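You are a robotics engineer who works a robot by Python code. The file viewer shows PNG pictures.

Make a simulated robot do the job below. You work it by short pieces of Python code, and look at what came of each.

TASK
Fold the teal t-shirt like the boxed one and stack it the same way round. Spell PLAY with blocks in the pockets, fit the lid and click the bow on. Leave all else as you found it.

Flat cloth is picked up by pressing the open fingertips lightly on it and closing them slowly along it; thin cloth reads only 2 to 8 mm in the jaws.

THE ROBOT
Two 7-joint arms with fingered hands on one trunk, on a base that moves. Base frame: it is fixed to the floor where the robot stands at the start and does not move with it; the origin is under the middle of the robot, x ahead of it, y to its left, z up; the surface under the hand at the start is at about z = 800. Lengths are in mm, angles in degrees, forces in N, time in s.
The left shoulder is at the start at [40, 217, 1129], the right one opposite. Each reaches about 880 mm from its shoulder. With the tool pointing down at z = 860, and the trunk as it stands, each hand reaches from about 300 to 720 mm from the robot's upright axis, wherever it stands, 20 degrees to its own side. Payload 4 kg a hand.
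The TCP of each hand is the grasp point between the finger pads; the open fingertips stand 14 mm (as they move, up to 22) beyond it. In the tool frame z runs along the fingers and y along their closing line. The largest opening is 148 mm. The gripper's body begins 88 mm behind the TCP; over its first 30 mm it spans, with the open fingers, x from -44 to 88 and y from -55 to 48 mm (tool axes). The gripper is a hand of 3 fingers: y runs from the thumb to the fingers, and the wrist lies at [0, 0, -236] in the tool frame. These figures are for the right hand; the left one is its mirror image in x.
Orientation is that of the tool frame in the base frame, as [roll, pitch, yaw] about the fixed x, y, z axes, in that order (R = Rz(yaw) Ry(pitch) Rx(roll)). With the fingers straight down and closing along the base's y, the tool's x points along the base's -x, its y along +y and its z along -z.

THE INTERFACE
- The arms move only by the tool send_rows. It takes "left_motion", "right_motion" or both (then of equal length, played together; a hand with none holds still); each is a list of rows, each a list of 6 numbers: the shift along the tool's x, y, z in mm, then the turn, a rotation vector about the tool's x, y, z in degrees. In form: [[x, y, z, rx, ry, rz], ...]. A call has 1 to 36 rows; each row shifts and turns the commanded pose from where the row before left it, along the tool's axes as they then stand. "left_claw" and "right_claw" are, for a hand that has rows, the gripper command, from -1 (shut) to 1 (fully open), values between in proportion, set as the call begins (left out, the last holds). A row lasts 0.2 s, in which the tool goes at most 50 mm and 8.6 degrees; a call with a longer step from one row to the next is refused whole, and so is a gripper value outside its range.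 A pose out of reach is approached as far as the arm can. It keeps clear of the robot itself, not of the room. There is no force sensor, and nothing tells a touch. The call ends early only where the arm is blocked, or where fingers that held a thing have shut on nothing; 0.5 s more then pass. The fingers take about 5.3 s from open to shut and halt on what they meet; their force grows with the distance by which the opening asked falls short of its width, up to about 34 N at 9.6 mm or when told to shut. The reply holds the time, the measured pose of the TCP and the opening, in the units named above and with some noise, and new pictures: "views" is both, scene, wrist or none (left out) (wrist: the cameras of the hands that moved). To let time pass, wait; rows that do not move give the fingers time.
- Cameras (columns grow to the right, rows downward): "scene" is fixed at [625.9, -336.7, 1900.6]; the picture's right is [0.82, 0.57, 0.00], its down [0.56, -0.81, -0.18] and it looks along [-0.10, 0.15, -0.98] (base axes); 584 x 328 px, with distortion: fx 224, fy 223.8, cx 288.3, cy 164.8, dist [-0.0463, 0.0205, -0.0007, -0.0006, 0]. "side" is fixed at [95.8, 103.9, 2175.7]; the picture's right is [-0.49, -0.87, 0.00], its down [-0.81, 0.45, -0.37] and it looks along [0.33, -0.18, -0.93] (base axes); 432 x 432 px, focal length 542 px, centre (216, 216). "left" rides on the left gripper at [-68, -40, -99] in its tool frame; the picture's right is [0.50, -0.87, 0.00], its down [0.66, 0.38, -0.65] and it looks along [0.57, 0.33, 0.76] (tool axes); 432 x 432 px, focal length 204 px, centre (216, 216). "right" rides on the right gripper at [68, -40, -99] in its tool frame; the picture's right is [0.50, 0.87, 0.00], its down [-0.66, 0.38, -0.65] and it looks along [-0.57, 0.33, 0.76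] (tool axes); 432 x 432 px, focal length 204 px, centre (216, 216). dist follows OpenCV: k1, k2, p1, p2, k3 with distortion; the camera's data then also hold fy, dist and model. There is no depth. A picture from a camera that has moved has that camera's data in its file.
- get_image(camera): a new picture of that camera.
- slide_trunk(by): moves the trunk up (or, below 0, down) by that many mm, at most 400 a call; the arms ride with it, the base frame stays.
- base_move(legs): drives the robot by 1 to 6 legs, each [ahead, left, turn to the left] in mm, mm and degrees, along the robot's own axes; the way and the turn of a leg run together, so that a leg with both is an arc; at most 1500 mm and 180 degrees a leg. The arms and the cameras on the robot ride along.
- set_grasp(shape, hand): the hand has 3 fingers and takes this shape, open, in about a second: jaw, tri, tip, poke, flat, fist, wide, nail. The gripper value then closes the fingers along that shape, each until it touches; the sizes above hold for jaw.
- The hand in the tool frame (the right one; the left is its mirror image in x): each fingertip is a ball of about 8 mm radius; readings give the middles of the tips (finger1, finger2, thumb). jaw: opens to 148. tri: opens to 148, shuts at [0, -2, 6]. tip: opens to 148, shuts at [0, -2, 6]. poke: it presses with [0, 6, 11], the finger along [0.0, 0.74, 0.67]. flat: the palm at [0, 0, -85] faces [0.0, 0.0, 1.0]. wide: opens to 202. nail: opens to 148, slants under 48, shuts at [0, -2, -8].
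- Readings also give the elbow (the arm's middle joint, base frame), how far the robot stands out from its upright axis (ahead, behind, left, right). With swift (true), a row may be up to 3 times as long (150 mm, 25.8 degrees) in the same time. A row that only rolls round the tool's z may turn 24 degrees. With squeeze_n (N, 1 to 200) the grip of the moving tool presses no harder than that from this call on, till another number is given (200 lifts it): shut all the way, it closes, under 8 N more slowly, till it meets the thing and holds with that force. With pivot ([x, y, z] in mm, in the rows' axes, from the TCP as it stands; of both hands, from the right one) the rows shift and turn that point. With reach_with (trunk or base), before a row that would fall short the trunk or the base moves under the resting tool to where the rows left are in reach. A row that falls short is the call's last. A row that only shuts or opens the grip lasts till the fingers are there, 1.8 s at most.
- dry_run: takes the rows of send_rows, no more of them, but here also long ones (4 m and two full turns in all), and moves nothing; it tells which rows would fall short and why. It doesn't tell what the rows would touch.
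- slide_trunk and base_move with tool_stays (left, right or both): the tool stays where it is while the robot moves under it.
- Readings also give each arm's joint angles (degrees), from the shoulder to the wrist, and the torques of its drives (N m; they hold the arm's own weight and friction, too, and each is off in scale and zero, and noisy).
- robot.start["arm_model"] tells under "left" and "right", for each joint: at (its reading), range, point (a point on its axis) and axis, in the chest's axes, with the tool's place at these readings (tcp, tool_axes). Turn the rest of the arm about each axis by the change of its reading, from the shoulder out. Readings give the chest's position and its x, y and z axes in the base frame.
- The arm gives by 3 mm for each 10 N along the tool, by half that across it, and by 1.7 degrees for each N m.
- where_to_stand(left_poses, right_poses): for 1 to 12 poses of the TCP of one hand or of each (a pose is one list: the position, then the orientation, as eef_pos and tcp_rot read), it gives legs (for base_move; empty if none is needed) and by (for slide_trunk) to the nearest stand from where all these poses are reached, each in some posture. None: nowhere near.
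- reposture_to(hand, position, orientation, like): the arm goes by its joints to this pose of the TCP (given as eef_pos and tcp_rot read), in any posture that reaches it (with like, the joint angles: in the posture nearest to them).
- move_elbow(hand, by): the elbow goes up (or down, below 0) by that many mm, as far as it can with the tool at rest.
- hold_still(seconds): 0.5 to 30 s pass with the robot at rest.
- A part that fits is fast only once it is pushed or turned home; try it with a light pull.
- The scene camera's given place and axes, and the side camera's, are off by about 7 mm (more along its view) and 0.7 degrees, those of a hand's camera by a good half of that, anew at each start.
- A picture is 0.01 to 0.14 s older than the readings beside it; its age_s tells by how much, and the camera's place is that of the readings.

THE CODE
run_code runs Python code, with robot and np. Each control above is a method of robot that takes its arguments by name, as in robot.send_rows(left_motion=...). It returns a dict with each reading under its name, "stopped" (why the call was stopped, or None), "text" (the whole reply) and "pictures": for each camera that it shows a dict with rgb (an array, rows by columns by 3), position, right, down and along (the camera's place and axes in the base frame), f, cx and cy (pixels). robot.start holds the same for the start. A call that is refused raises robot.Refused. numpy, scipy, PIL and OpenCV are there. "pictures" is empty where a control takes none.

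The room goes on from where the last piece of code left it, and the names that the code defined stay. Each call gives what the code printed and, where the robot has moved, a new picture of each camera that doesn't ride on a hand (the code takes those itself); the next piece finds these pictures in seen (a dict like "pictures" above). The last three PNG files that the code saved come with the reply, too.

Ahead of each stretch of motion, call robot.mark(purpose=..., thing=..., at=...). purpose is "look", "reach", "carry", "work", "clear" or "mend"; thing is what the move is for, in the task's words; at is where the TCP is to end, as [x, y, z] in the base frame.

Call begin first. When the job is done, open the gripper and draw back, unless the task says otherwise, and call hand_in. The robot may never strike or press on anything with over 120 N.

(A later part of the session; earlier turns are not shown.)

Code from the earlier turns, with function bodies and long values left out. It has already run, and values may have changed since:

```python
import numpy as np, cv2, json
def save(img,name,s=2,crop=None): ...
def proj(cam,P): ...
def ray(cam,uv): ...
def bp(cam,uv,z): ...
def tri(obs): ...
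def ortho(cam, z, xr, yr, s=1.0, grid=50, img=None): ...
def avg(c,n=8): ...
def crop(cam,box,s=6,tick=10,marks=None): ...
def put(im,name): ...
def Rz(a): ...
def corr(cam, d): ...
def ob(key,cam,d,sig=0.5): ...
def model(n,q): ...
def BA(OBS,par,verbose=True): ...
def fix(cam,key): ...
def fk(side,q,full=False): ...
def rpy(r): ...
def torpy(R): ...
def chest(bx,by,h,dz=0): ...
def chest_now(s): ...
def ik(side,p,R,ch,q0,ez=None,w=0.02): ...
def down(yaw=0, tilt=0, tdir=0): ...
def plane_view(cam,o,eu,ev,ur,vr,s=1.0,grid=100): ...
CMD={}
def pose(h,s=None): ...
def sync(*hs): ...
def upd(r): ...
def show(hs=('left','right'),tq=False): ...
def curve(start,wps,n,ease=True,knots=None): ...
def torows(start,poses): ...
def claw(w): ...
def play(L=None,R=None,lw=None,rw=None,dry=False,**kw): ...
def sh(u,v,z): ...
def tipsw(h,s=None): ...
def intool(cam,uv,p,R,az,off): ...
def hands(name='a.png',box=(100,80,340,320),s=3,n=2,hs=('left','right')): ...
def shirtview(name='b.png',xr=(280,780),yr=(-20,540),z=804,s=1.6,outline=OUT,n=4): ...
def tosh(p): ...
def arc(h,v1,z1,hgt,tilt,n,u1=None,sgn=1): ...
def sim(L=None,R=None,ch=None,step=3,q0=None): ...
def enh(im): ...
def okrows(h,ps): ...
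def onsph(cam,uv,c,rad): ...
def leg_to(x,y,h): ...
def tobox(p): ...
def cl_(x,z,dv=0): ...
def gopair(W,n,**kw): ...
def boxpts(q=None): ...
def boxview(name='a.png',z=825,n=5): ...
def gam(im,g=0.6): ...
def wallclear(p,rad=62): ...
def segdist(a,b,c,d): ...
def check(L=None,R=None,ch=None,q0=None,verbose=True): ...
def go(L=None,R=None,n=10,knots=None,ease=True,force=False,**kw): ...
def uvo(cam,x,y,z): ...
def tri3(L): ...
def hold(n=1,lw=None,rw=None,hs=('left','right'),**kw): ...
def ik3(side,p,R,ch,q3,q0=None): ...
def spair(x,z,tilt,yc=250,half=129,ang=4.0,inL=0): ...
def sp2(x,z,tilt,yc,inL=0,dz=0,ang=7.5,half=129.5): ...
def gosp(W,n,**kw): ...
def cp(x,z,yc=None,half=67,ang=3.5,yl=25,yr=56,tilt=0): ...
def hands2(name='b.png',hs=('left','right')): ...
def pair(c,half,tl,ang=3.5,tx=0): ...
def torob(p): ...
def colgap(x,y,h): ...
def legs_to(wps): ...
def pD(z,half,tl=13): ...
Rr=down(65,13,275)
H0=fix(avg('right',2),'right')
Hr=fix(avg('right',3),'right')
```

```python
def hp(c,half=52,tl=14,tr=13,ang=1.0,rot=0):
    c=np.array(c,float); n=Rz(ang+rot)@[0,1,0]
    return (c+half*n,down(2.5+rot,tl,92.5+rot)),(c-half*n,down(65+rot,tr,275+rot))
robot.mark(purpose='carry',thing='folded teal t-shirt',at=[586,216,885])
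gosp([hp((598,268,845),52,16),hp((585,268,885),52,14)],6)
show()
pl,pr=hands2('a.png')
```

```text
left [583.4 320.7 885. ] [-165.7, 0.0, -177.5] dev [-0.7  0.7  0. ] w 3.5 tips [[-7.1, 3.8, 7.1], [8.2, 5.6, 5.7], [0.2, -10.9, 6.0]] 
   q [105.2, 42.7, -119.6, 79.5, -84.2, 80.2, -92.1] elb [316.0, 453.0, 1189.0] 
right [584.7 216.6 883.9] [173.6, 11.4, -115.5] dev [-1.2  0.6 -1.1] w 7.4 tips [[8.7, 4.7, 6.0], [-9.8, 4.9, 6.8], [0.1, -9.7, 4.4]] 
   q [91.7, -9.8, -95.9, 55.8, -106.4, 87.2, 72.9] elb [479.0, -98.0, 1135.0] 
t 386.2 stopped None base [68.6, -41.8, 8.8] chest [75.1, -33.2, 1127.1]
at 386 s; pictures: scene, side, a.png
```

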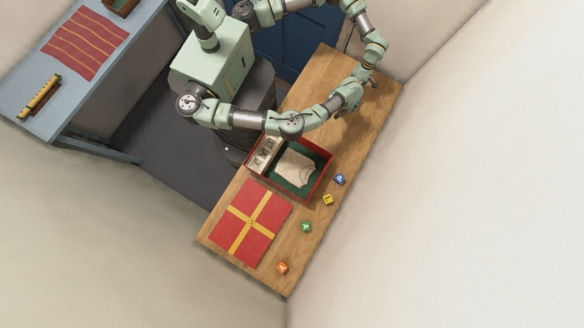

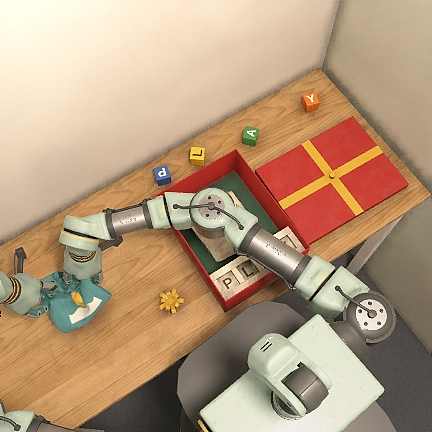

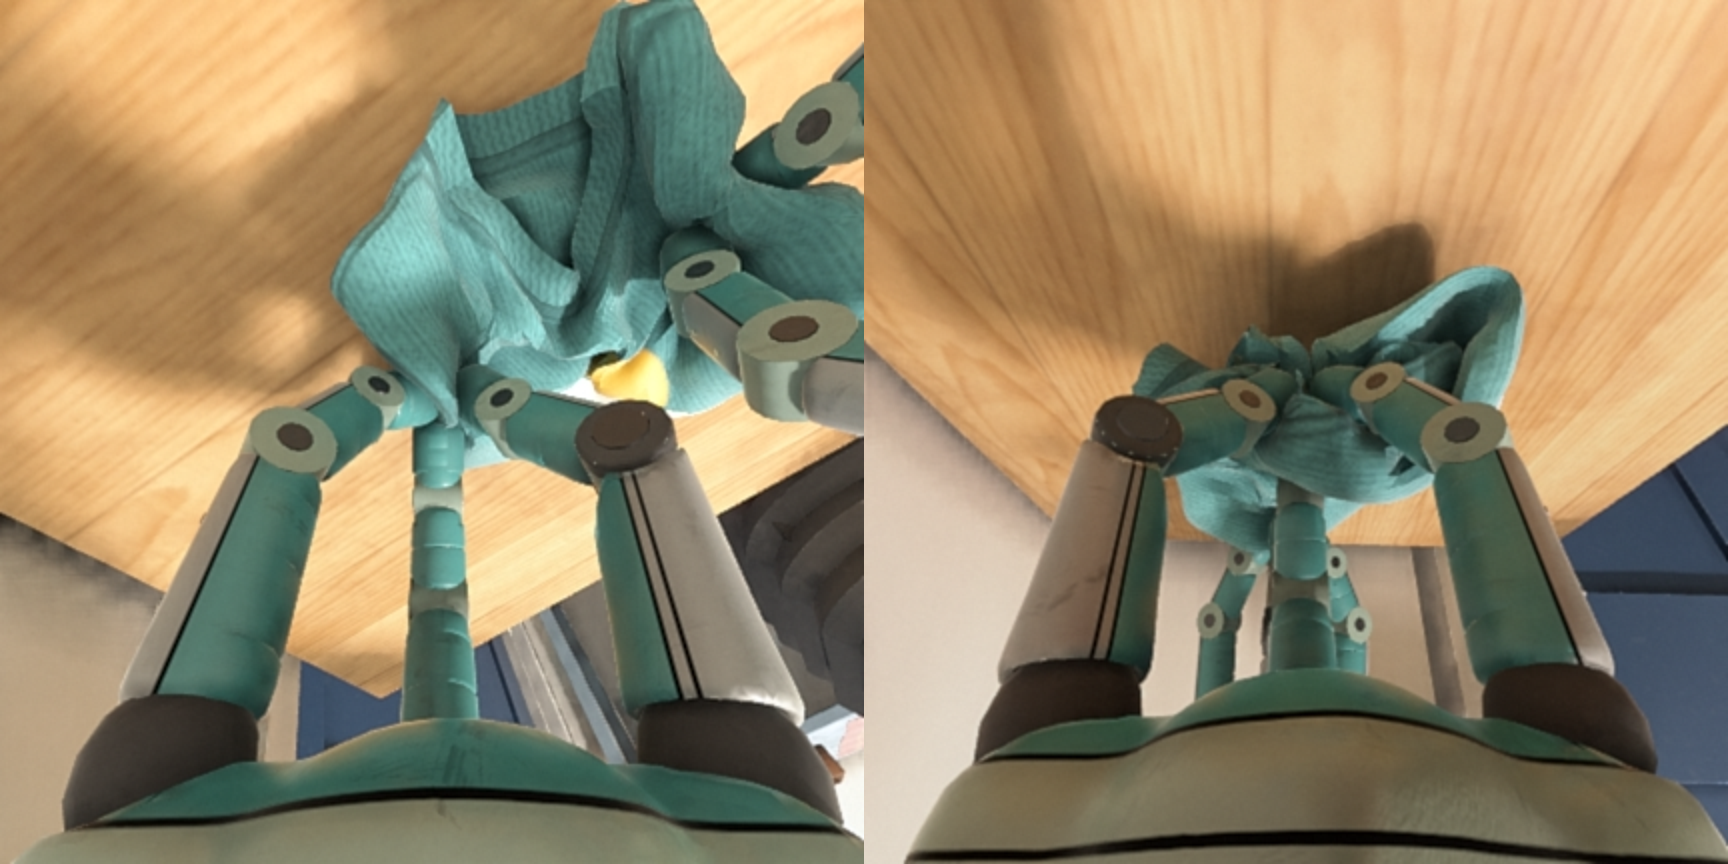

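```python
W=[hp((560,262,960),52,13,12),hp((545,215,1060),52,12,11),hp((545,90,1090),52,11,10,rot=1),hp((545,-90,1090),52,10,10,rot=1),hp(cl_(548,1075),52,10,10,rot=1.5)]
gosp(W,24,dry=True)
robot.mark(purpose='carry',thing='folded teal t-shirt',at=W[-1][1][0].tolist())
gosp(W[:2],11)
show()
pl,pr=hands2('a.png')
```

```text
check: wall 24 arm-arm 104 err 0.0 elbow z 1152 joint margin 14 {'left': ([122, -6, -105, 71, -76, 91, -51], [391, 167, 1313]), 'right': ([119, 53, -98, 104, -100, 113, 48], [399, -476, 1245])}
DRY every row is in reach
left fingertips at the last pose, as now bent (base frame): [[552.0, -105.0, 1067.0], [537.0, -104.0, 1067.0], [546.0, -120.0, 1070.0]]
right fingertips at the last pose, as now bent (base frame): [[541.0, -218.0, 1066.0], [548.0, -201.0, 1069.0], [558.0, -216.0, 1067.0]]
left [ 543.5  267.3 1060. ] [-167.7, -0.1, -177.4] dev [-0.6  0.3 -0. ] w 3.5 tips [[-7.1, 3.8, 7.1], [8.2, 5.6, 5.7], [0.2, -10.9, 6.0]] 
   q [125.2, 41.0, -116.8, 88.4, -84.2, 98.5, -86.3] elb [286.0, 439.0, 1286.0] 
right [ 543.6  163.1 1058.2] [174.6, 9.6, -115.4] dev [-2.3  0.1 -1.8] w 7.4 tips [[8.7, 4.7, 6.0], [-9.8, 4.9, 6.8], [0.1, -9.7, 4.4]] 
   q [110.6, -1.3, -90.8, 70.9, -99.6, 102.0, 75.1] elb [474.0, -153.0, 1256.0] 
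t 389.0 stopped None base [68.6, -41.8, 8.8] chest [74.7, -33.8, 1127.1]
at 389 s; pictures: scene, side, a.png
```

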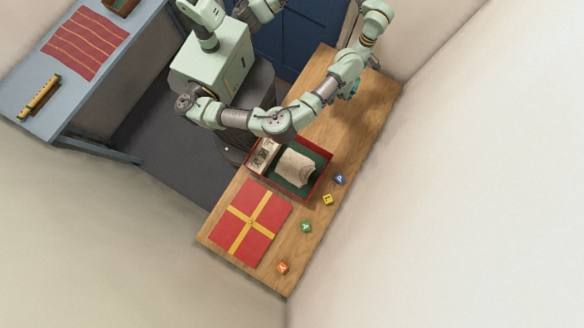

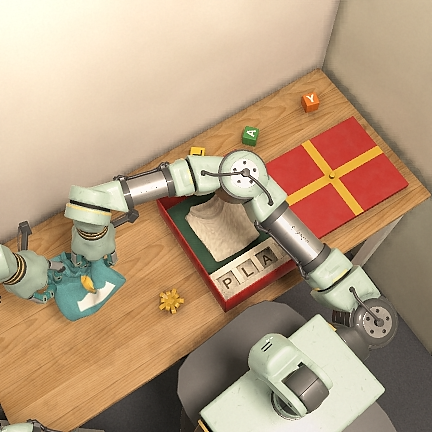

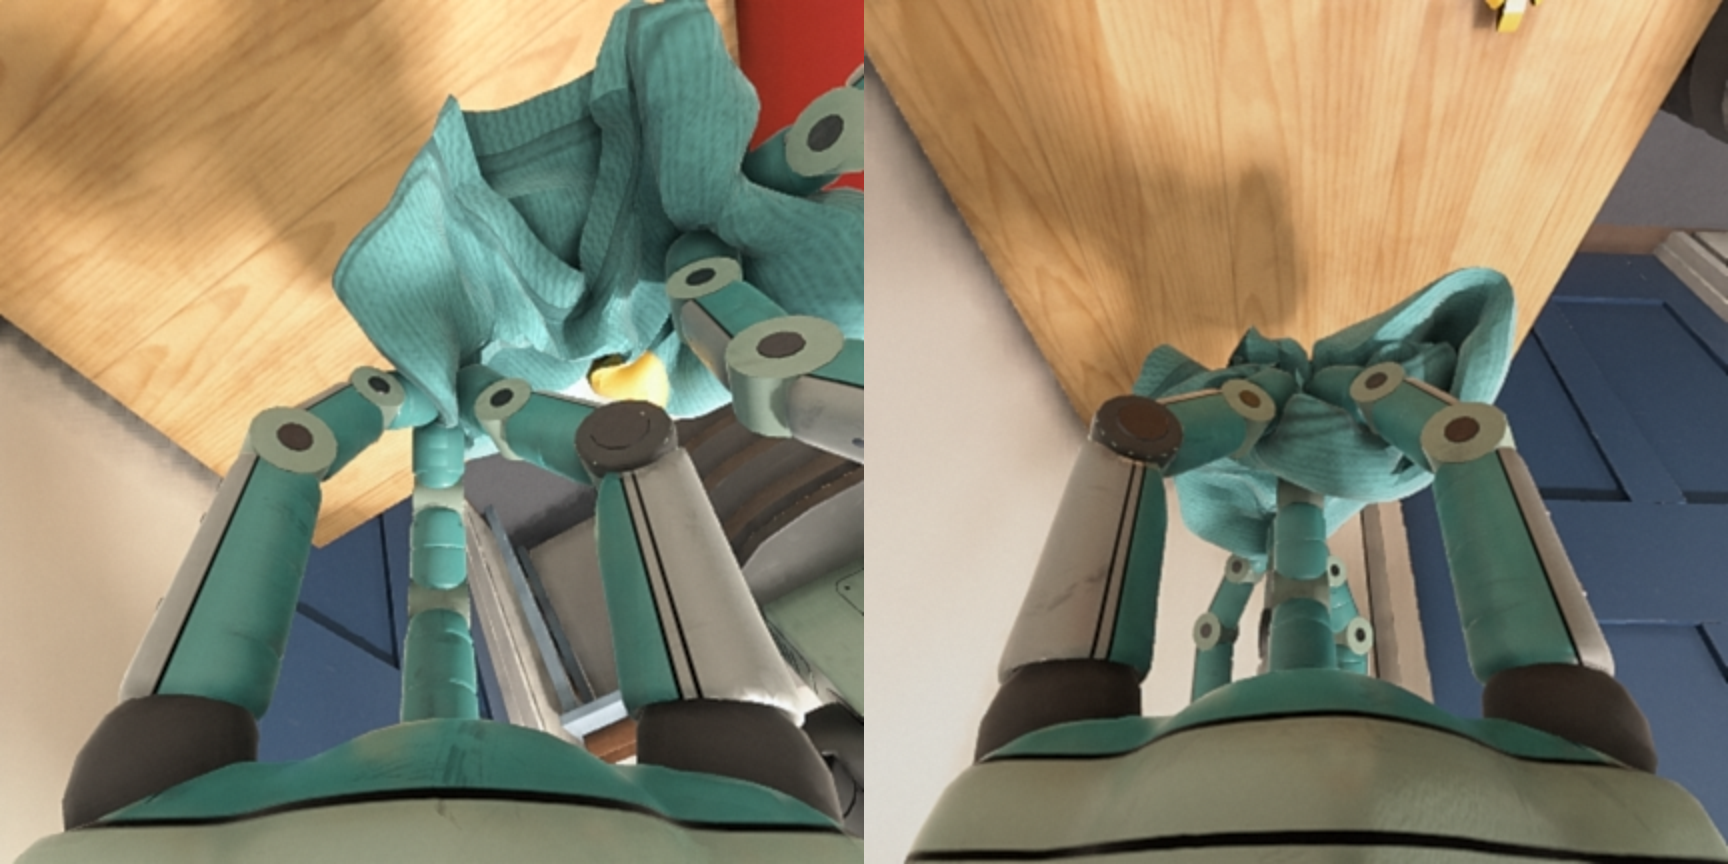

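```python
Vs=fix(avg('side',4),'side'); Hr=fix(avg('right',3),'right'); Hl=fix(avg('left',3),'left')
put(np.hstack([gam(crop(Vs,(30,230,150,340),8,10)),gam(crop(Hr,(230,110,350,220),8,10))]),'b.png')
print(tri([(Vs,(125,281)),(Hr,(318,136))]))
```

```text
(array([ 481.38962996,  129.34438103, 1017.50136681]), [1.2, 1.2])
at 389 s; pictures: b.png
```

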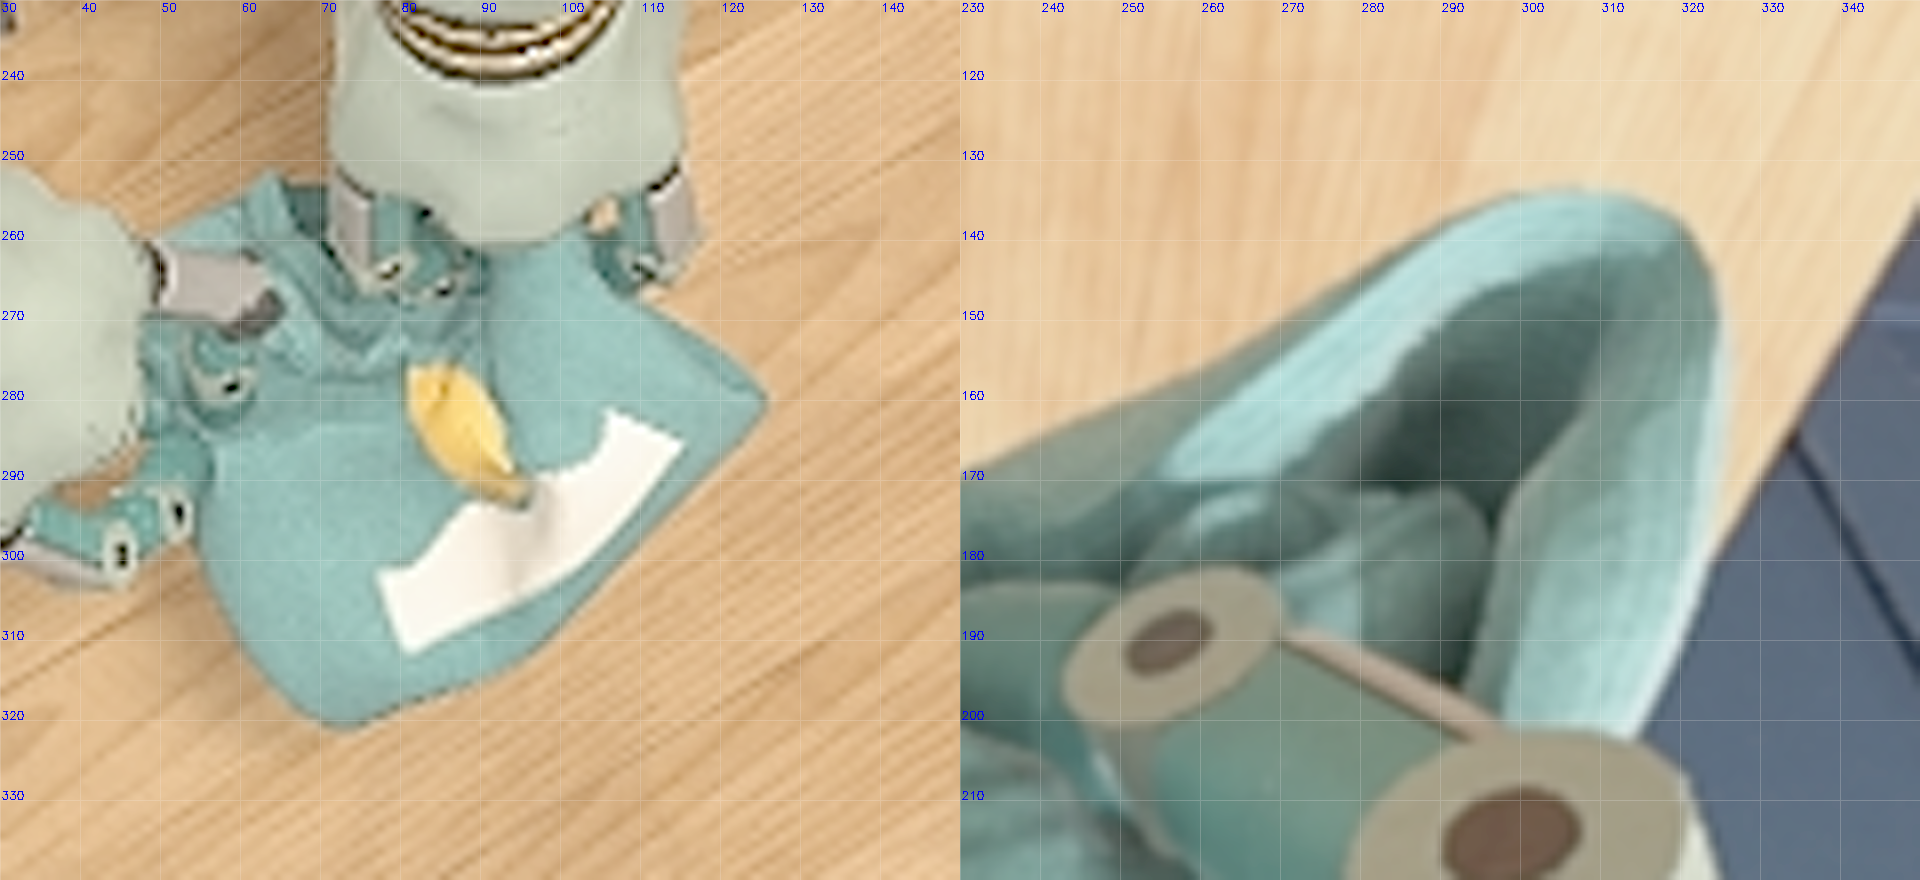

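```python
W=[hp((552,60,1062),52,11,10,rot=0.5),hp((560,-115,1052),52,10,10,rot=1),hp(cl_(562,1010,7),52,10,10,rot=1),hp(cl_(562,935,7),52,10,10,rot=1)]
gosp(W,20,dry=True)
robot.mark(purpose='carry',thing='folded teal t-shirt',at=W[-1][1][0].tolist())
gosp(W,20)
show()
pl,pr=hands2('a.png')
boxview('b.png',850)
```

```text
check: wall 55 arm-arm 104 err 0.0 elbow z 1176 joint margin 18 {'left': ([108, -5, -109, 77, -85, 77, -42], [428, 180, 1229]), 'right': ([103, 54, -100, 109, -106, 95, 58], [417, -480, 1176])}
DRY every row is in reach
left fingertips at the last pose, as now bent (base frame): [[567.0, -97.0, 927.0], [552.0, -96.0, 927.0], [561.0, -112.0, 930.0]]
right fingertips at the last pose, as now bent (base frame): [[555.0, -209.0, 926.0], [562.0, -192.0, 929.0], [572.0, -207.0, 927.0]]
left [560.  -99.8 934.2] [-169.9, 0.0, -176.5] dev [-0.2  0.6 -0.8] w 3.5 tips [[-7.1, 3.8, 7.1], [8.2, 5.6, 5.7], [0.2, -10.9, 6.0]] 
   q [109.0, -4.3, -110.0, 79.6, -84.4, 75.4, -40.7] elb [426.0, 183.0, 1236.0] 
right [ 562.9 -204.2  933.3] [175.0, 8.7, -114.5] dev [-0.9  0.1 -1.7] w 7.4 tips [[8.7, 4.7, 6.0], [-9.8, 4.9, 6.8], [0.1, -9.7, 4.4]] 
   q [101.0, 54.3, -97.3, 110.9, -107.9, 96.6, 59.4] elb [417.0, -483.0, 1169.0] 
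t 394.6 stopped None base [68.6, -41.8, 8.8] chest [75.2, -37.5, 1126.8]
at 395 s; pictures: scene, side, a.png, b.png
```

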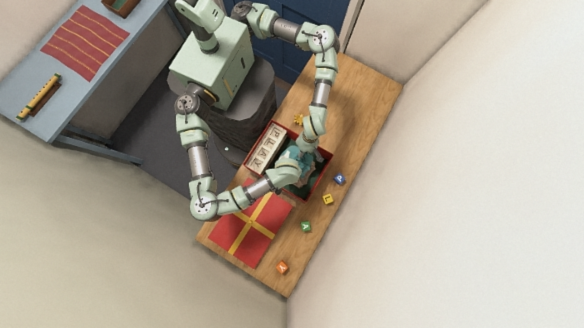

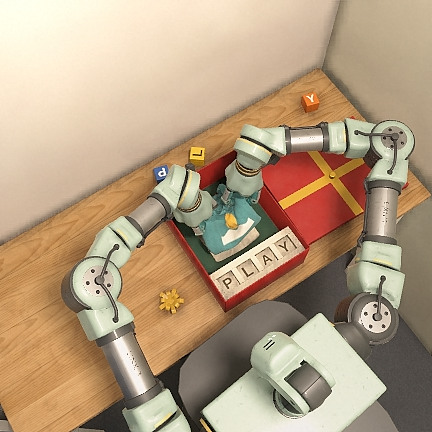

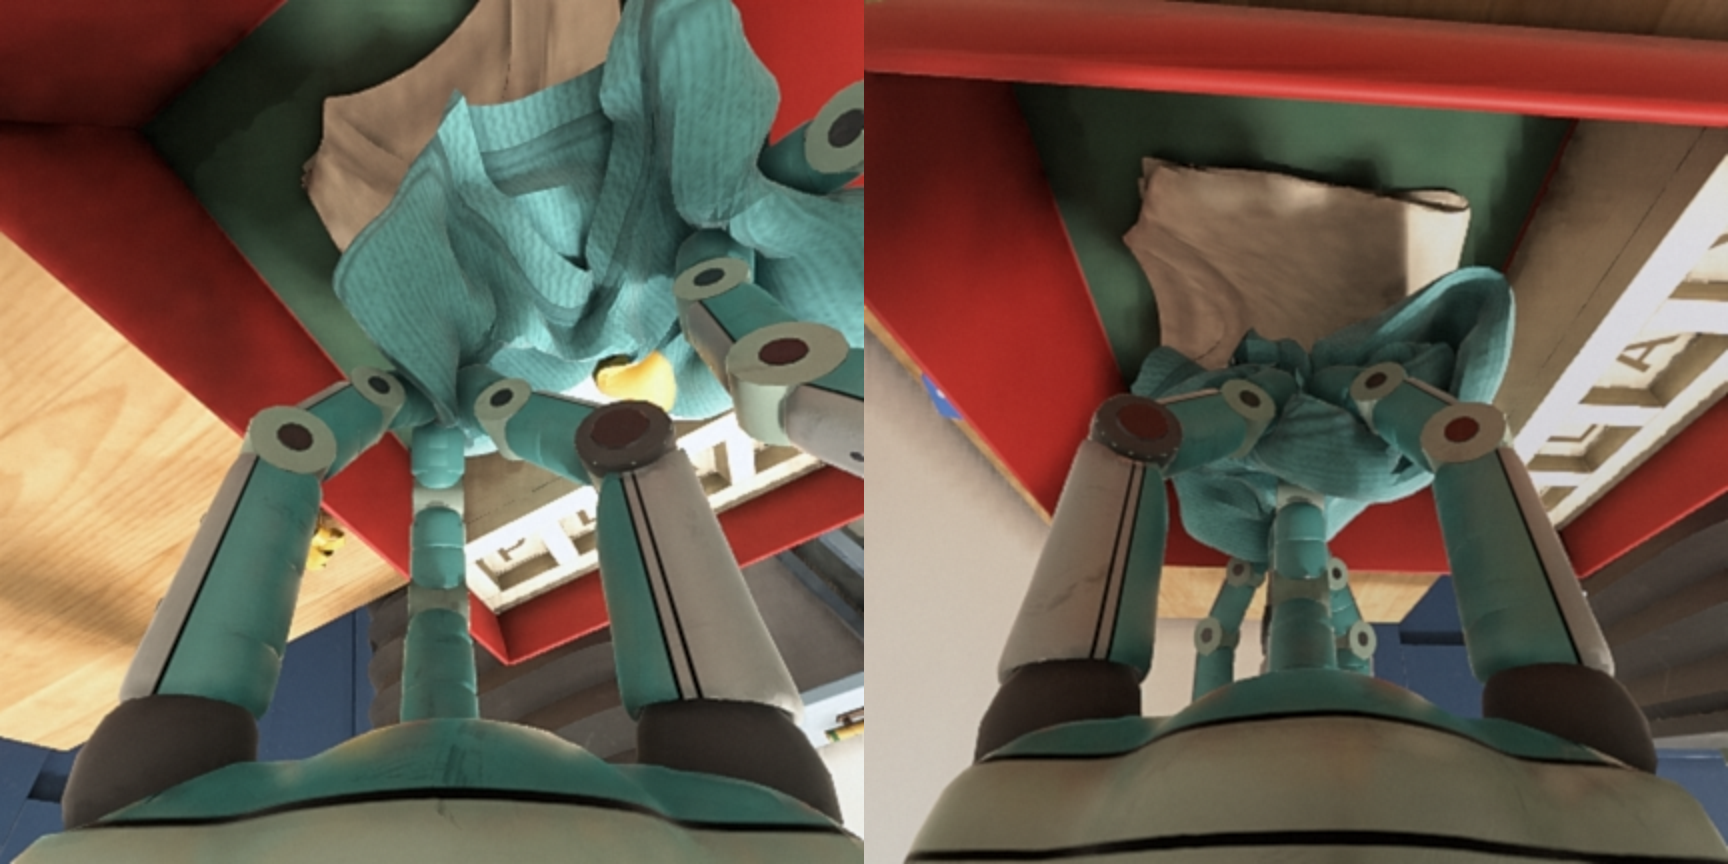

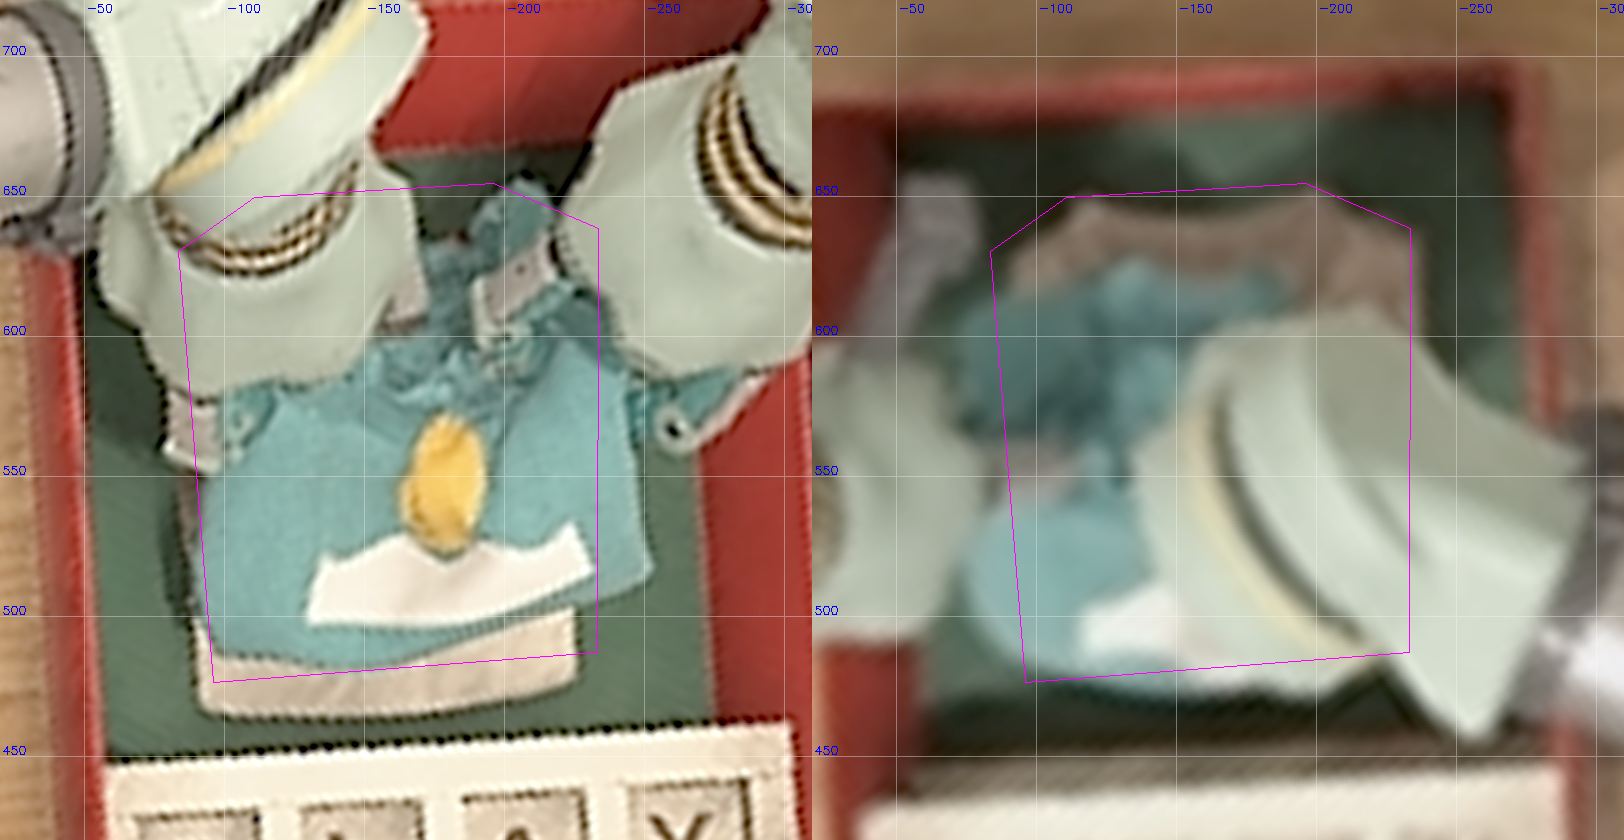

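```python
W=[hp(cl_(566,900,7),52,10,9,ang=0,rot=1),hp(cl_(581,876,6),52.5,10,8,ang=-1.5,rot=1),hp(cl_(588,861,5),53,10,7,ang=-2,rot=1),hp(cl_(588,847,5),54,10,7,ang=-2,rot=1)]
robot.mark(purpose='carry',thing='folded teal t-shirt',at=W[-1][1][0].tolist())
gosp(W,12)
show(tq=True)
pl,pr=hands2('a.png')
boxview('b.png',835)
```

```text
left [589.  -97.7 847.3] [-169.9, 0.0, -176.5] dev [0.1 1.  0.3] w 3.5 tips [[-7.1, 3.8, 7.1], [8.2, 5.6, 5.7], [0.2, -10.9, 6.0]] 
   q [99.1, -7.1, -114.4, 70.7, -87.3, 70.7, -44.2] elb [439.0, 168.0, 1171.0] [17.2, 0.56, 3.3, -2.12, 0.3, -0.34, -0.32]
right [ 586.  -206.1  846.7] [176.6, 6.3, -114.2] dev [-1.1  0.5 -0.3] w 7.4 tips [[8.7, 4.7, 6.0], [-9.8, 4.9, 6.8], [0.1, -9.7, 4.4]] 
   q [93.1, 50.8, -102.4, 105.4, -112.8, 87.6, 61.0] elb [435.0, -466.0, 1133.0] [13.48, -0.58, 6.04, 0.51, 0.02, -0.15, 0.07]
t 397.7 stopped None base [68.6, -41.8, 8.8] chest [74.8, -37.4, 1125.4]
at 398 s; pictures: scene, side, a.png, b.png
```

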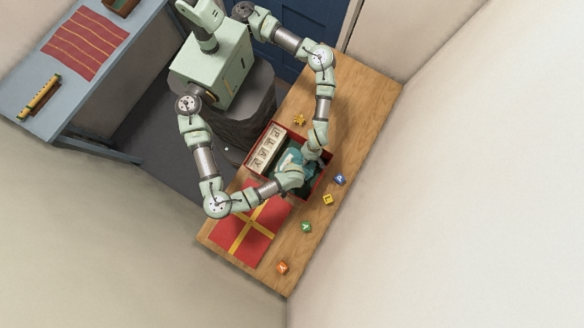

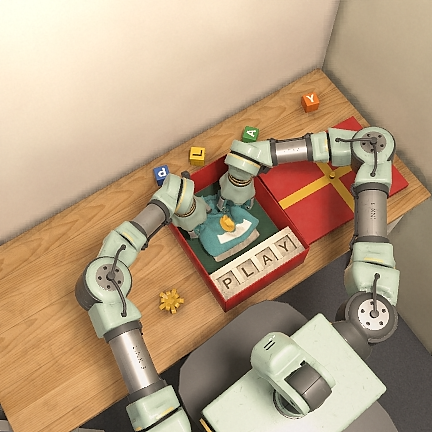

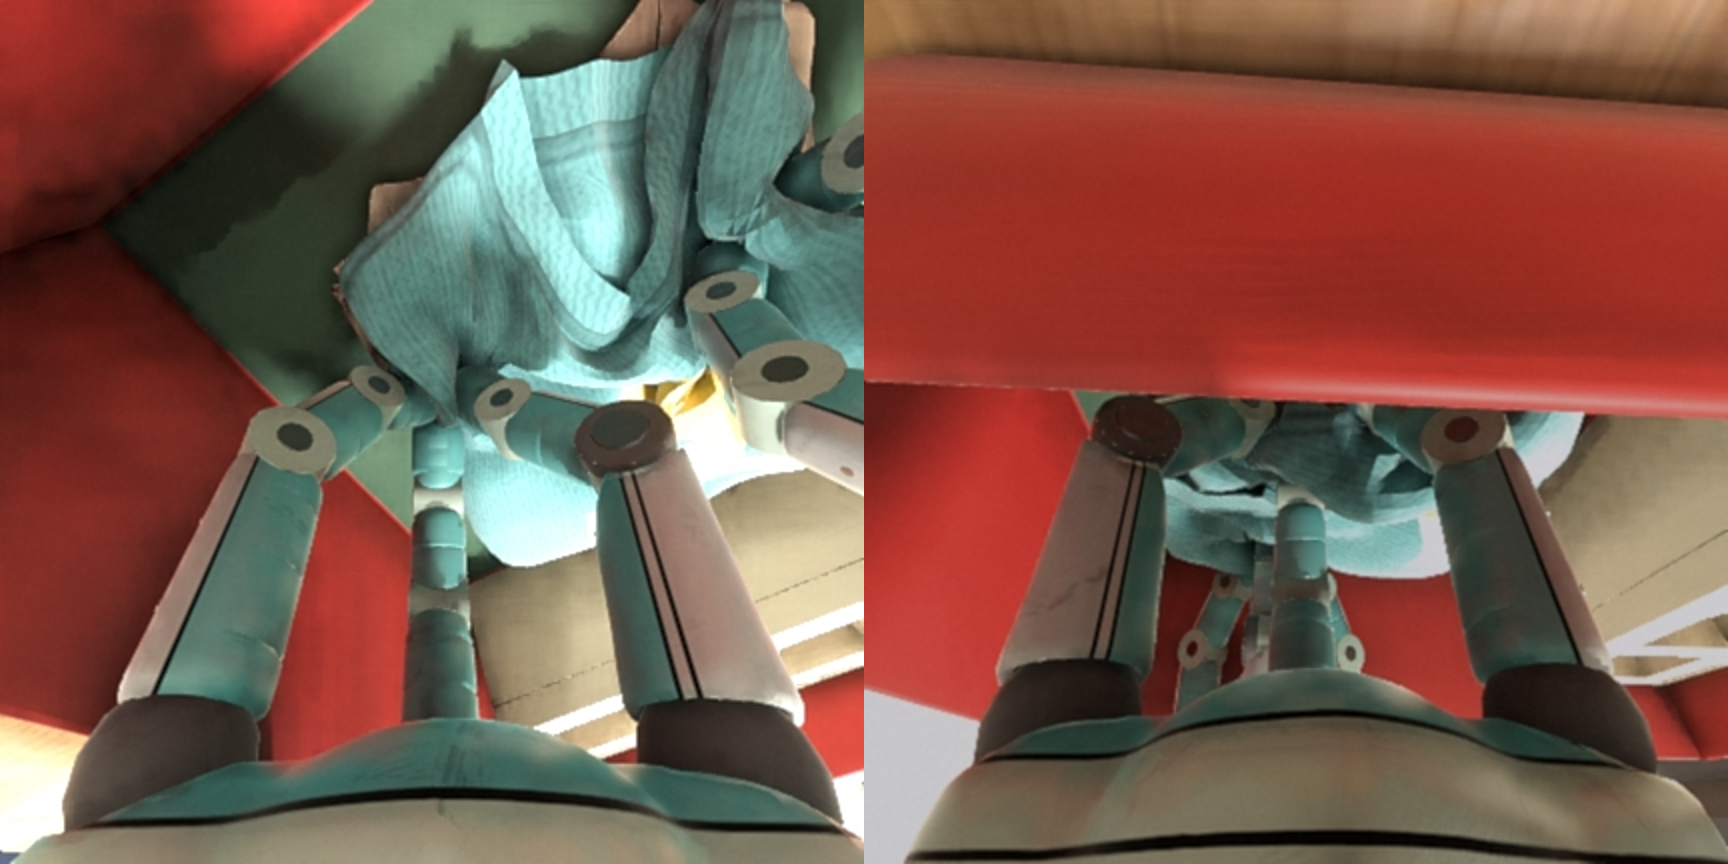

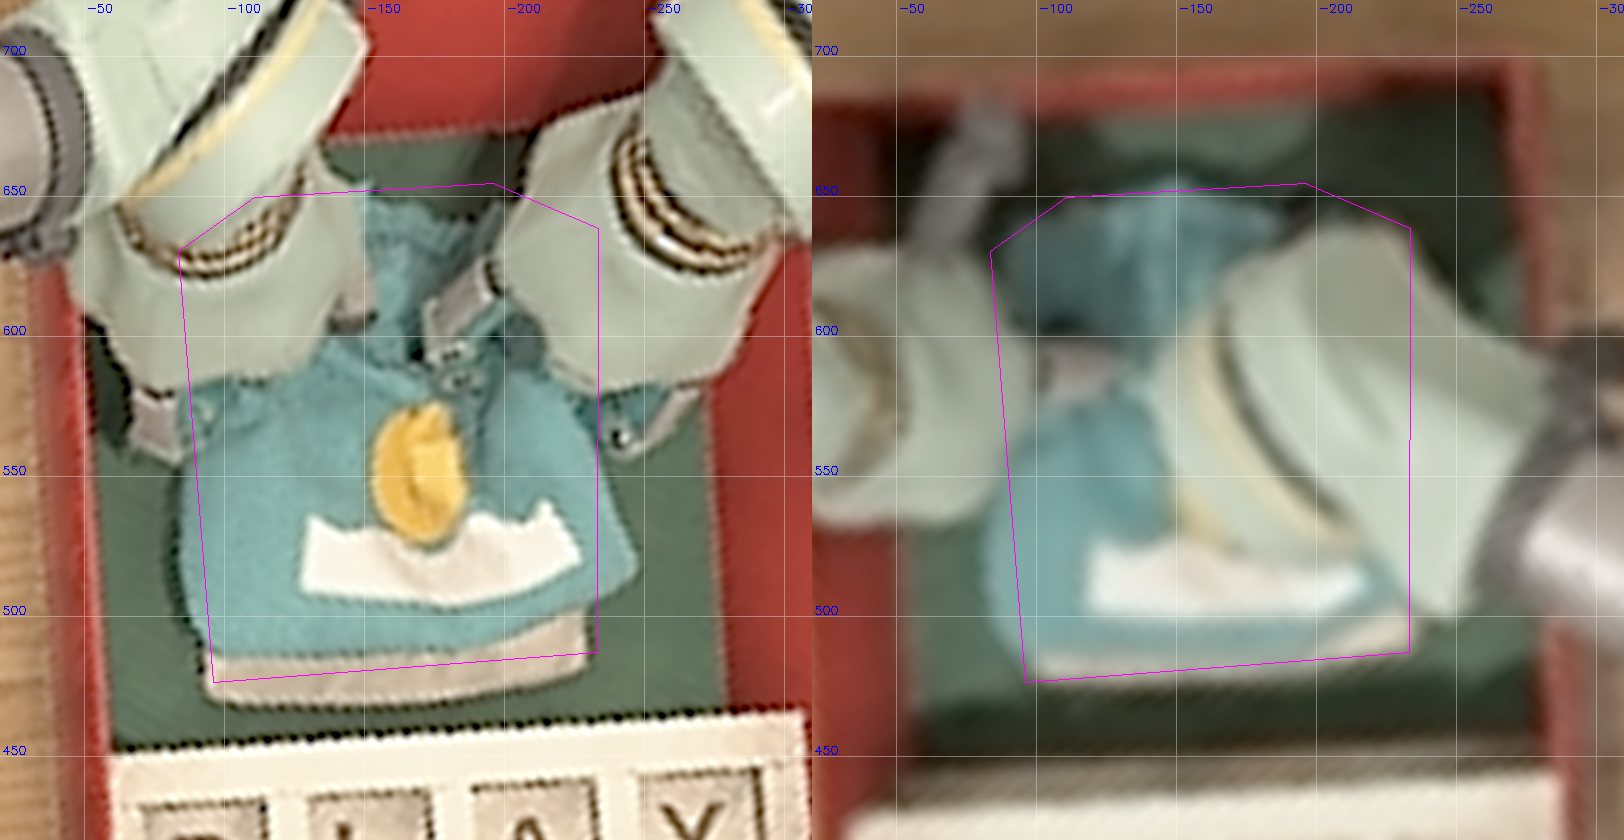

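```python
Lc,Rc=CMD['left'],CMD['right']
robot.mark(purpose='carry',thing='folded teal t-shirt',at=(Rc[0]+[-8,-4,-1]).tolist())
go(L=[(Lc[0]+[-2,2,-3],Lc[1])],R=[(Rc[0]+[-8,-4,-1],Rc[1])],n=2)
Lc,Rc=CMD['left'],CMD['right']
robot.mark(purpose='clear',thing='folded teal t-shirt',at=(Rc[0]+[0,-14,0]).tolist())
Ls=[(Lc[0]+[0,d,0],Lc[1]) for d in (0,2,4,6,8,10,11)]
Rs=[(Rc[0]+[0,-d,0],Rc[1]) for d in (0,2.5,5,8,11,13,14)]
play(Ls,Rs,lw=32,rw=34)
show()
pl,pr=hands2('a.png')
boxview('b.png',835)
```

```text
left [586.6 -85.  843.4] [-169.9, 0.0, -176.5] dev [-0.3  0.7 -0.6] w 20.9 tips [[-15.1, 9.2, 5.2], [13.2, 8.8, 4.7], [0.1, -17.9, 5.9]] 
   q [99.1, -5.0, -114.7, 73.4, -88.0, 69.6, -43.3] elb [439.0, 181.0, 1170.9] 
right [ 578.4 -224.5  844.1] [176.5, 6.3, -114.2] dev [-0.7  0.1 -1.9] w 25.6 tips [[14.6, 9.0, 4.1], [-16.1, 9.1, 4.3], [-0.2, -20.2, 4.2]] 
   q [93.0, 53.8, -102.7, 107.4, -113.2, 87.4, 60.0] elb [422.0, -481.0, 1132.0] 
t 401.6 stopped None base [68.6, -41.8, 8.8] chest [75.1, -37.6, 1125.4]
at 405 s; pictures: scene, side, a.png, b.png
```

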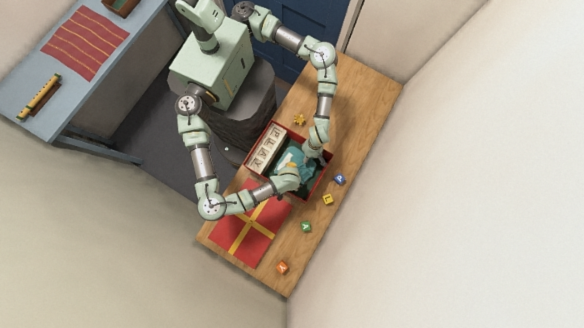

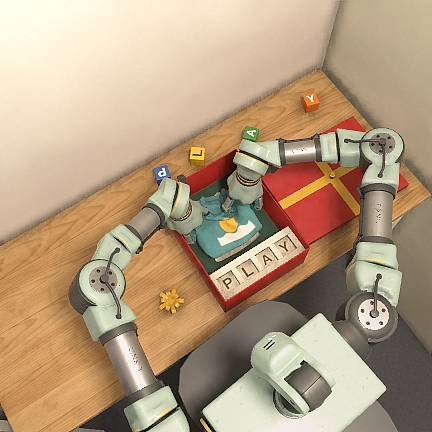

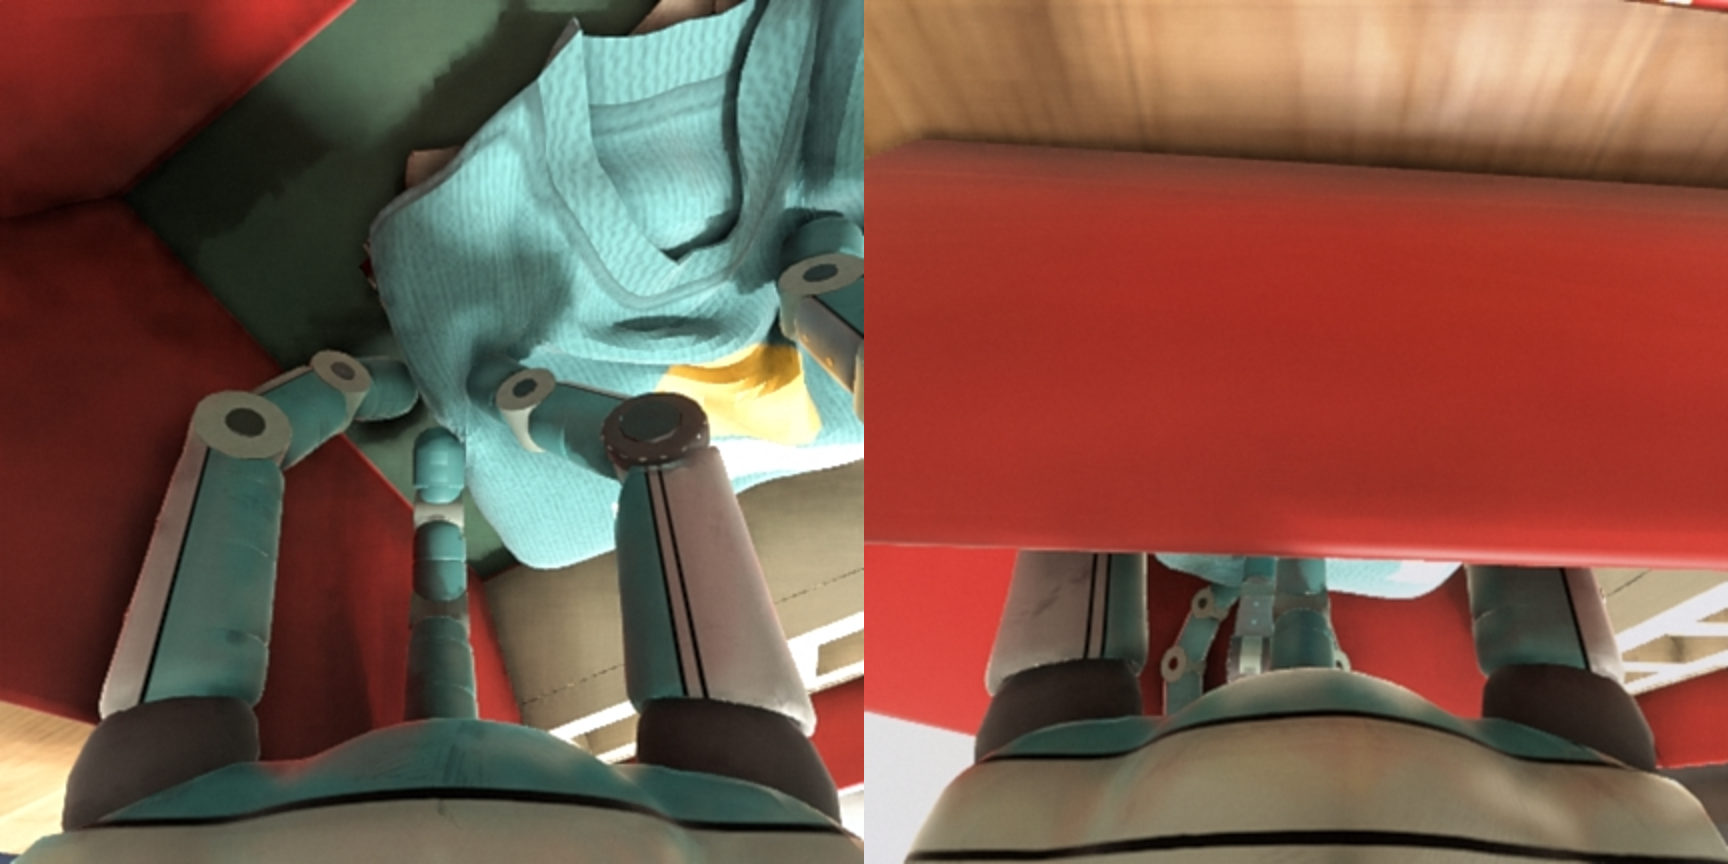

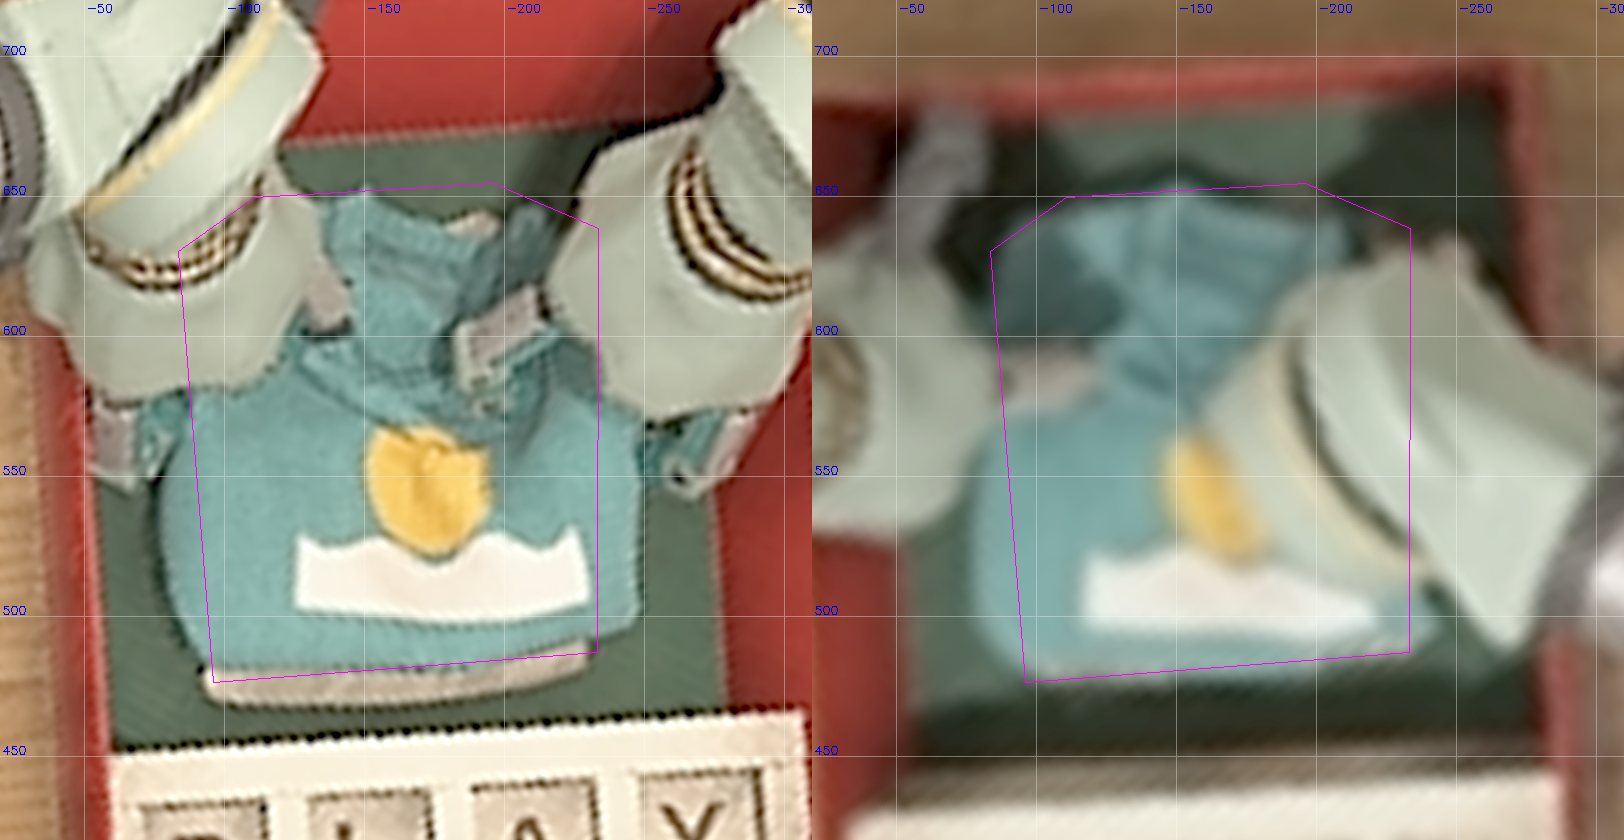

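```python
Lc,Rc=CMD['left'],CMD['right']
robot.mark(purpose='clear',thing='folded teal t-shirt',at=[590,-300,975])
go(L=[(Lc[0]+[0,-1,25],Lc[1]),(Lc[0]+[0,0,100],Lc[1]),((590,0,975),Lc[1])],R=[(Rc[0]+[0,1,25],Rc[1]),(Rc[0]+[0,0,100],Rc[1]),((590,-300,975),Rc[1])],n=12,knots=[0.25,0.62,1],lw=32,rw=36)
show()
pl,pr=hands2('a.png')
boxview('b.png',835)
```

```text
left [589.8   1.2 974.4] [-169.9, 0.0, -176.5] dev [-0.2  1.2 -0.6] w 31.1 tips [[-20.6, 11.6, 5.9], [20.8, 12.3, 6.7], [-0.1, -24.7, 6.4]] 
   q [112.4, 7.9, -110.6, 80.8, -82.9, 81.5, -54.2] elb [410.0, 259.0, 1256.0] 
right [ 588.7 -300.4  973.5] [176.5, 6.3, -114.2] dev [-1.3 -0.4 -1.5] w 35.7 tips [[21.7, 13.0, 5.9], [-21.8, 13.0, 6.0], [0.9, -25.6, 6.3]] 
   q [110.3, 61.2, -102.6, 101.5, -108.5, 106.8, 38.5] elb [379.0, -517.0, 1190.0] 
t 407.5 stopped None base [68.6, -41.8, 8.8] chest [75.0, -37.3, 1125.4]
at 407 s; pictures: scene, side, a.png, b.png
```

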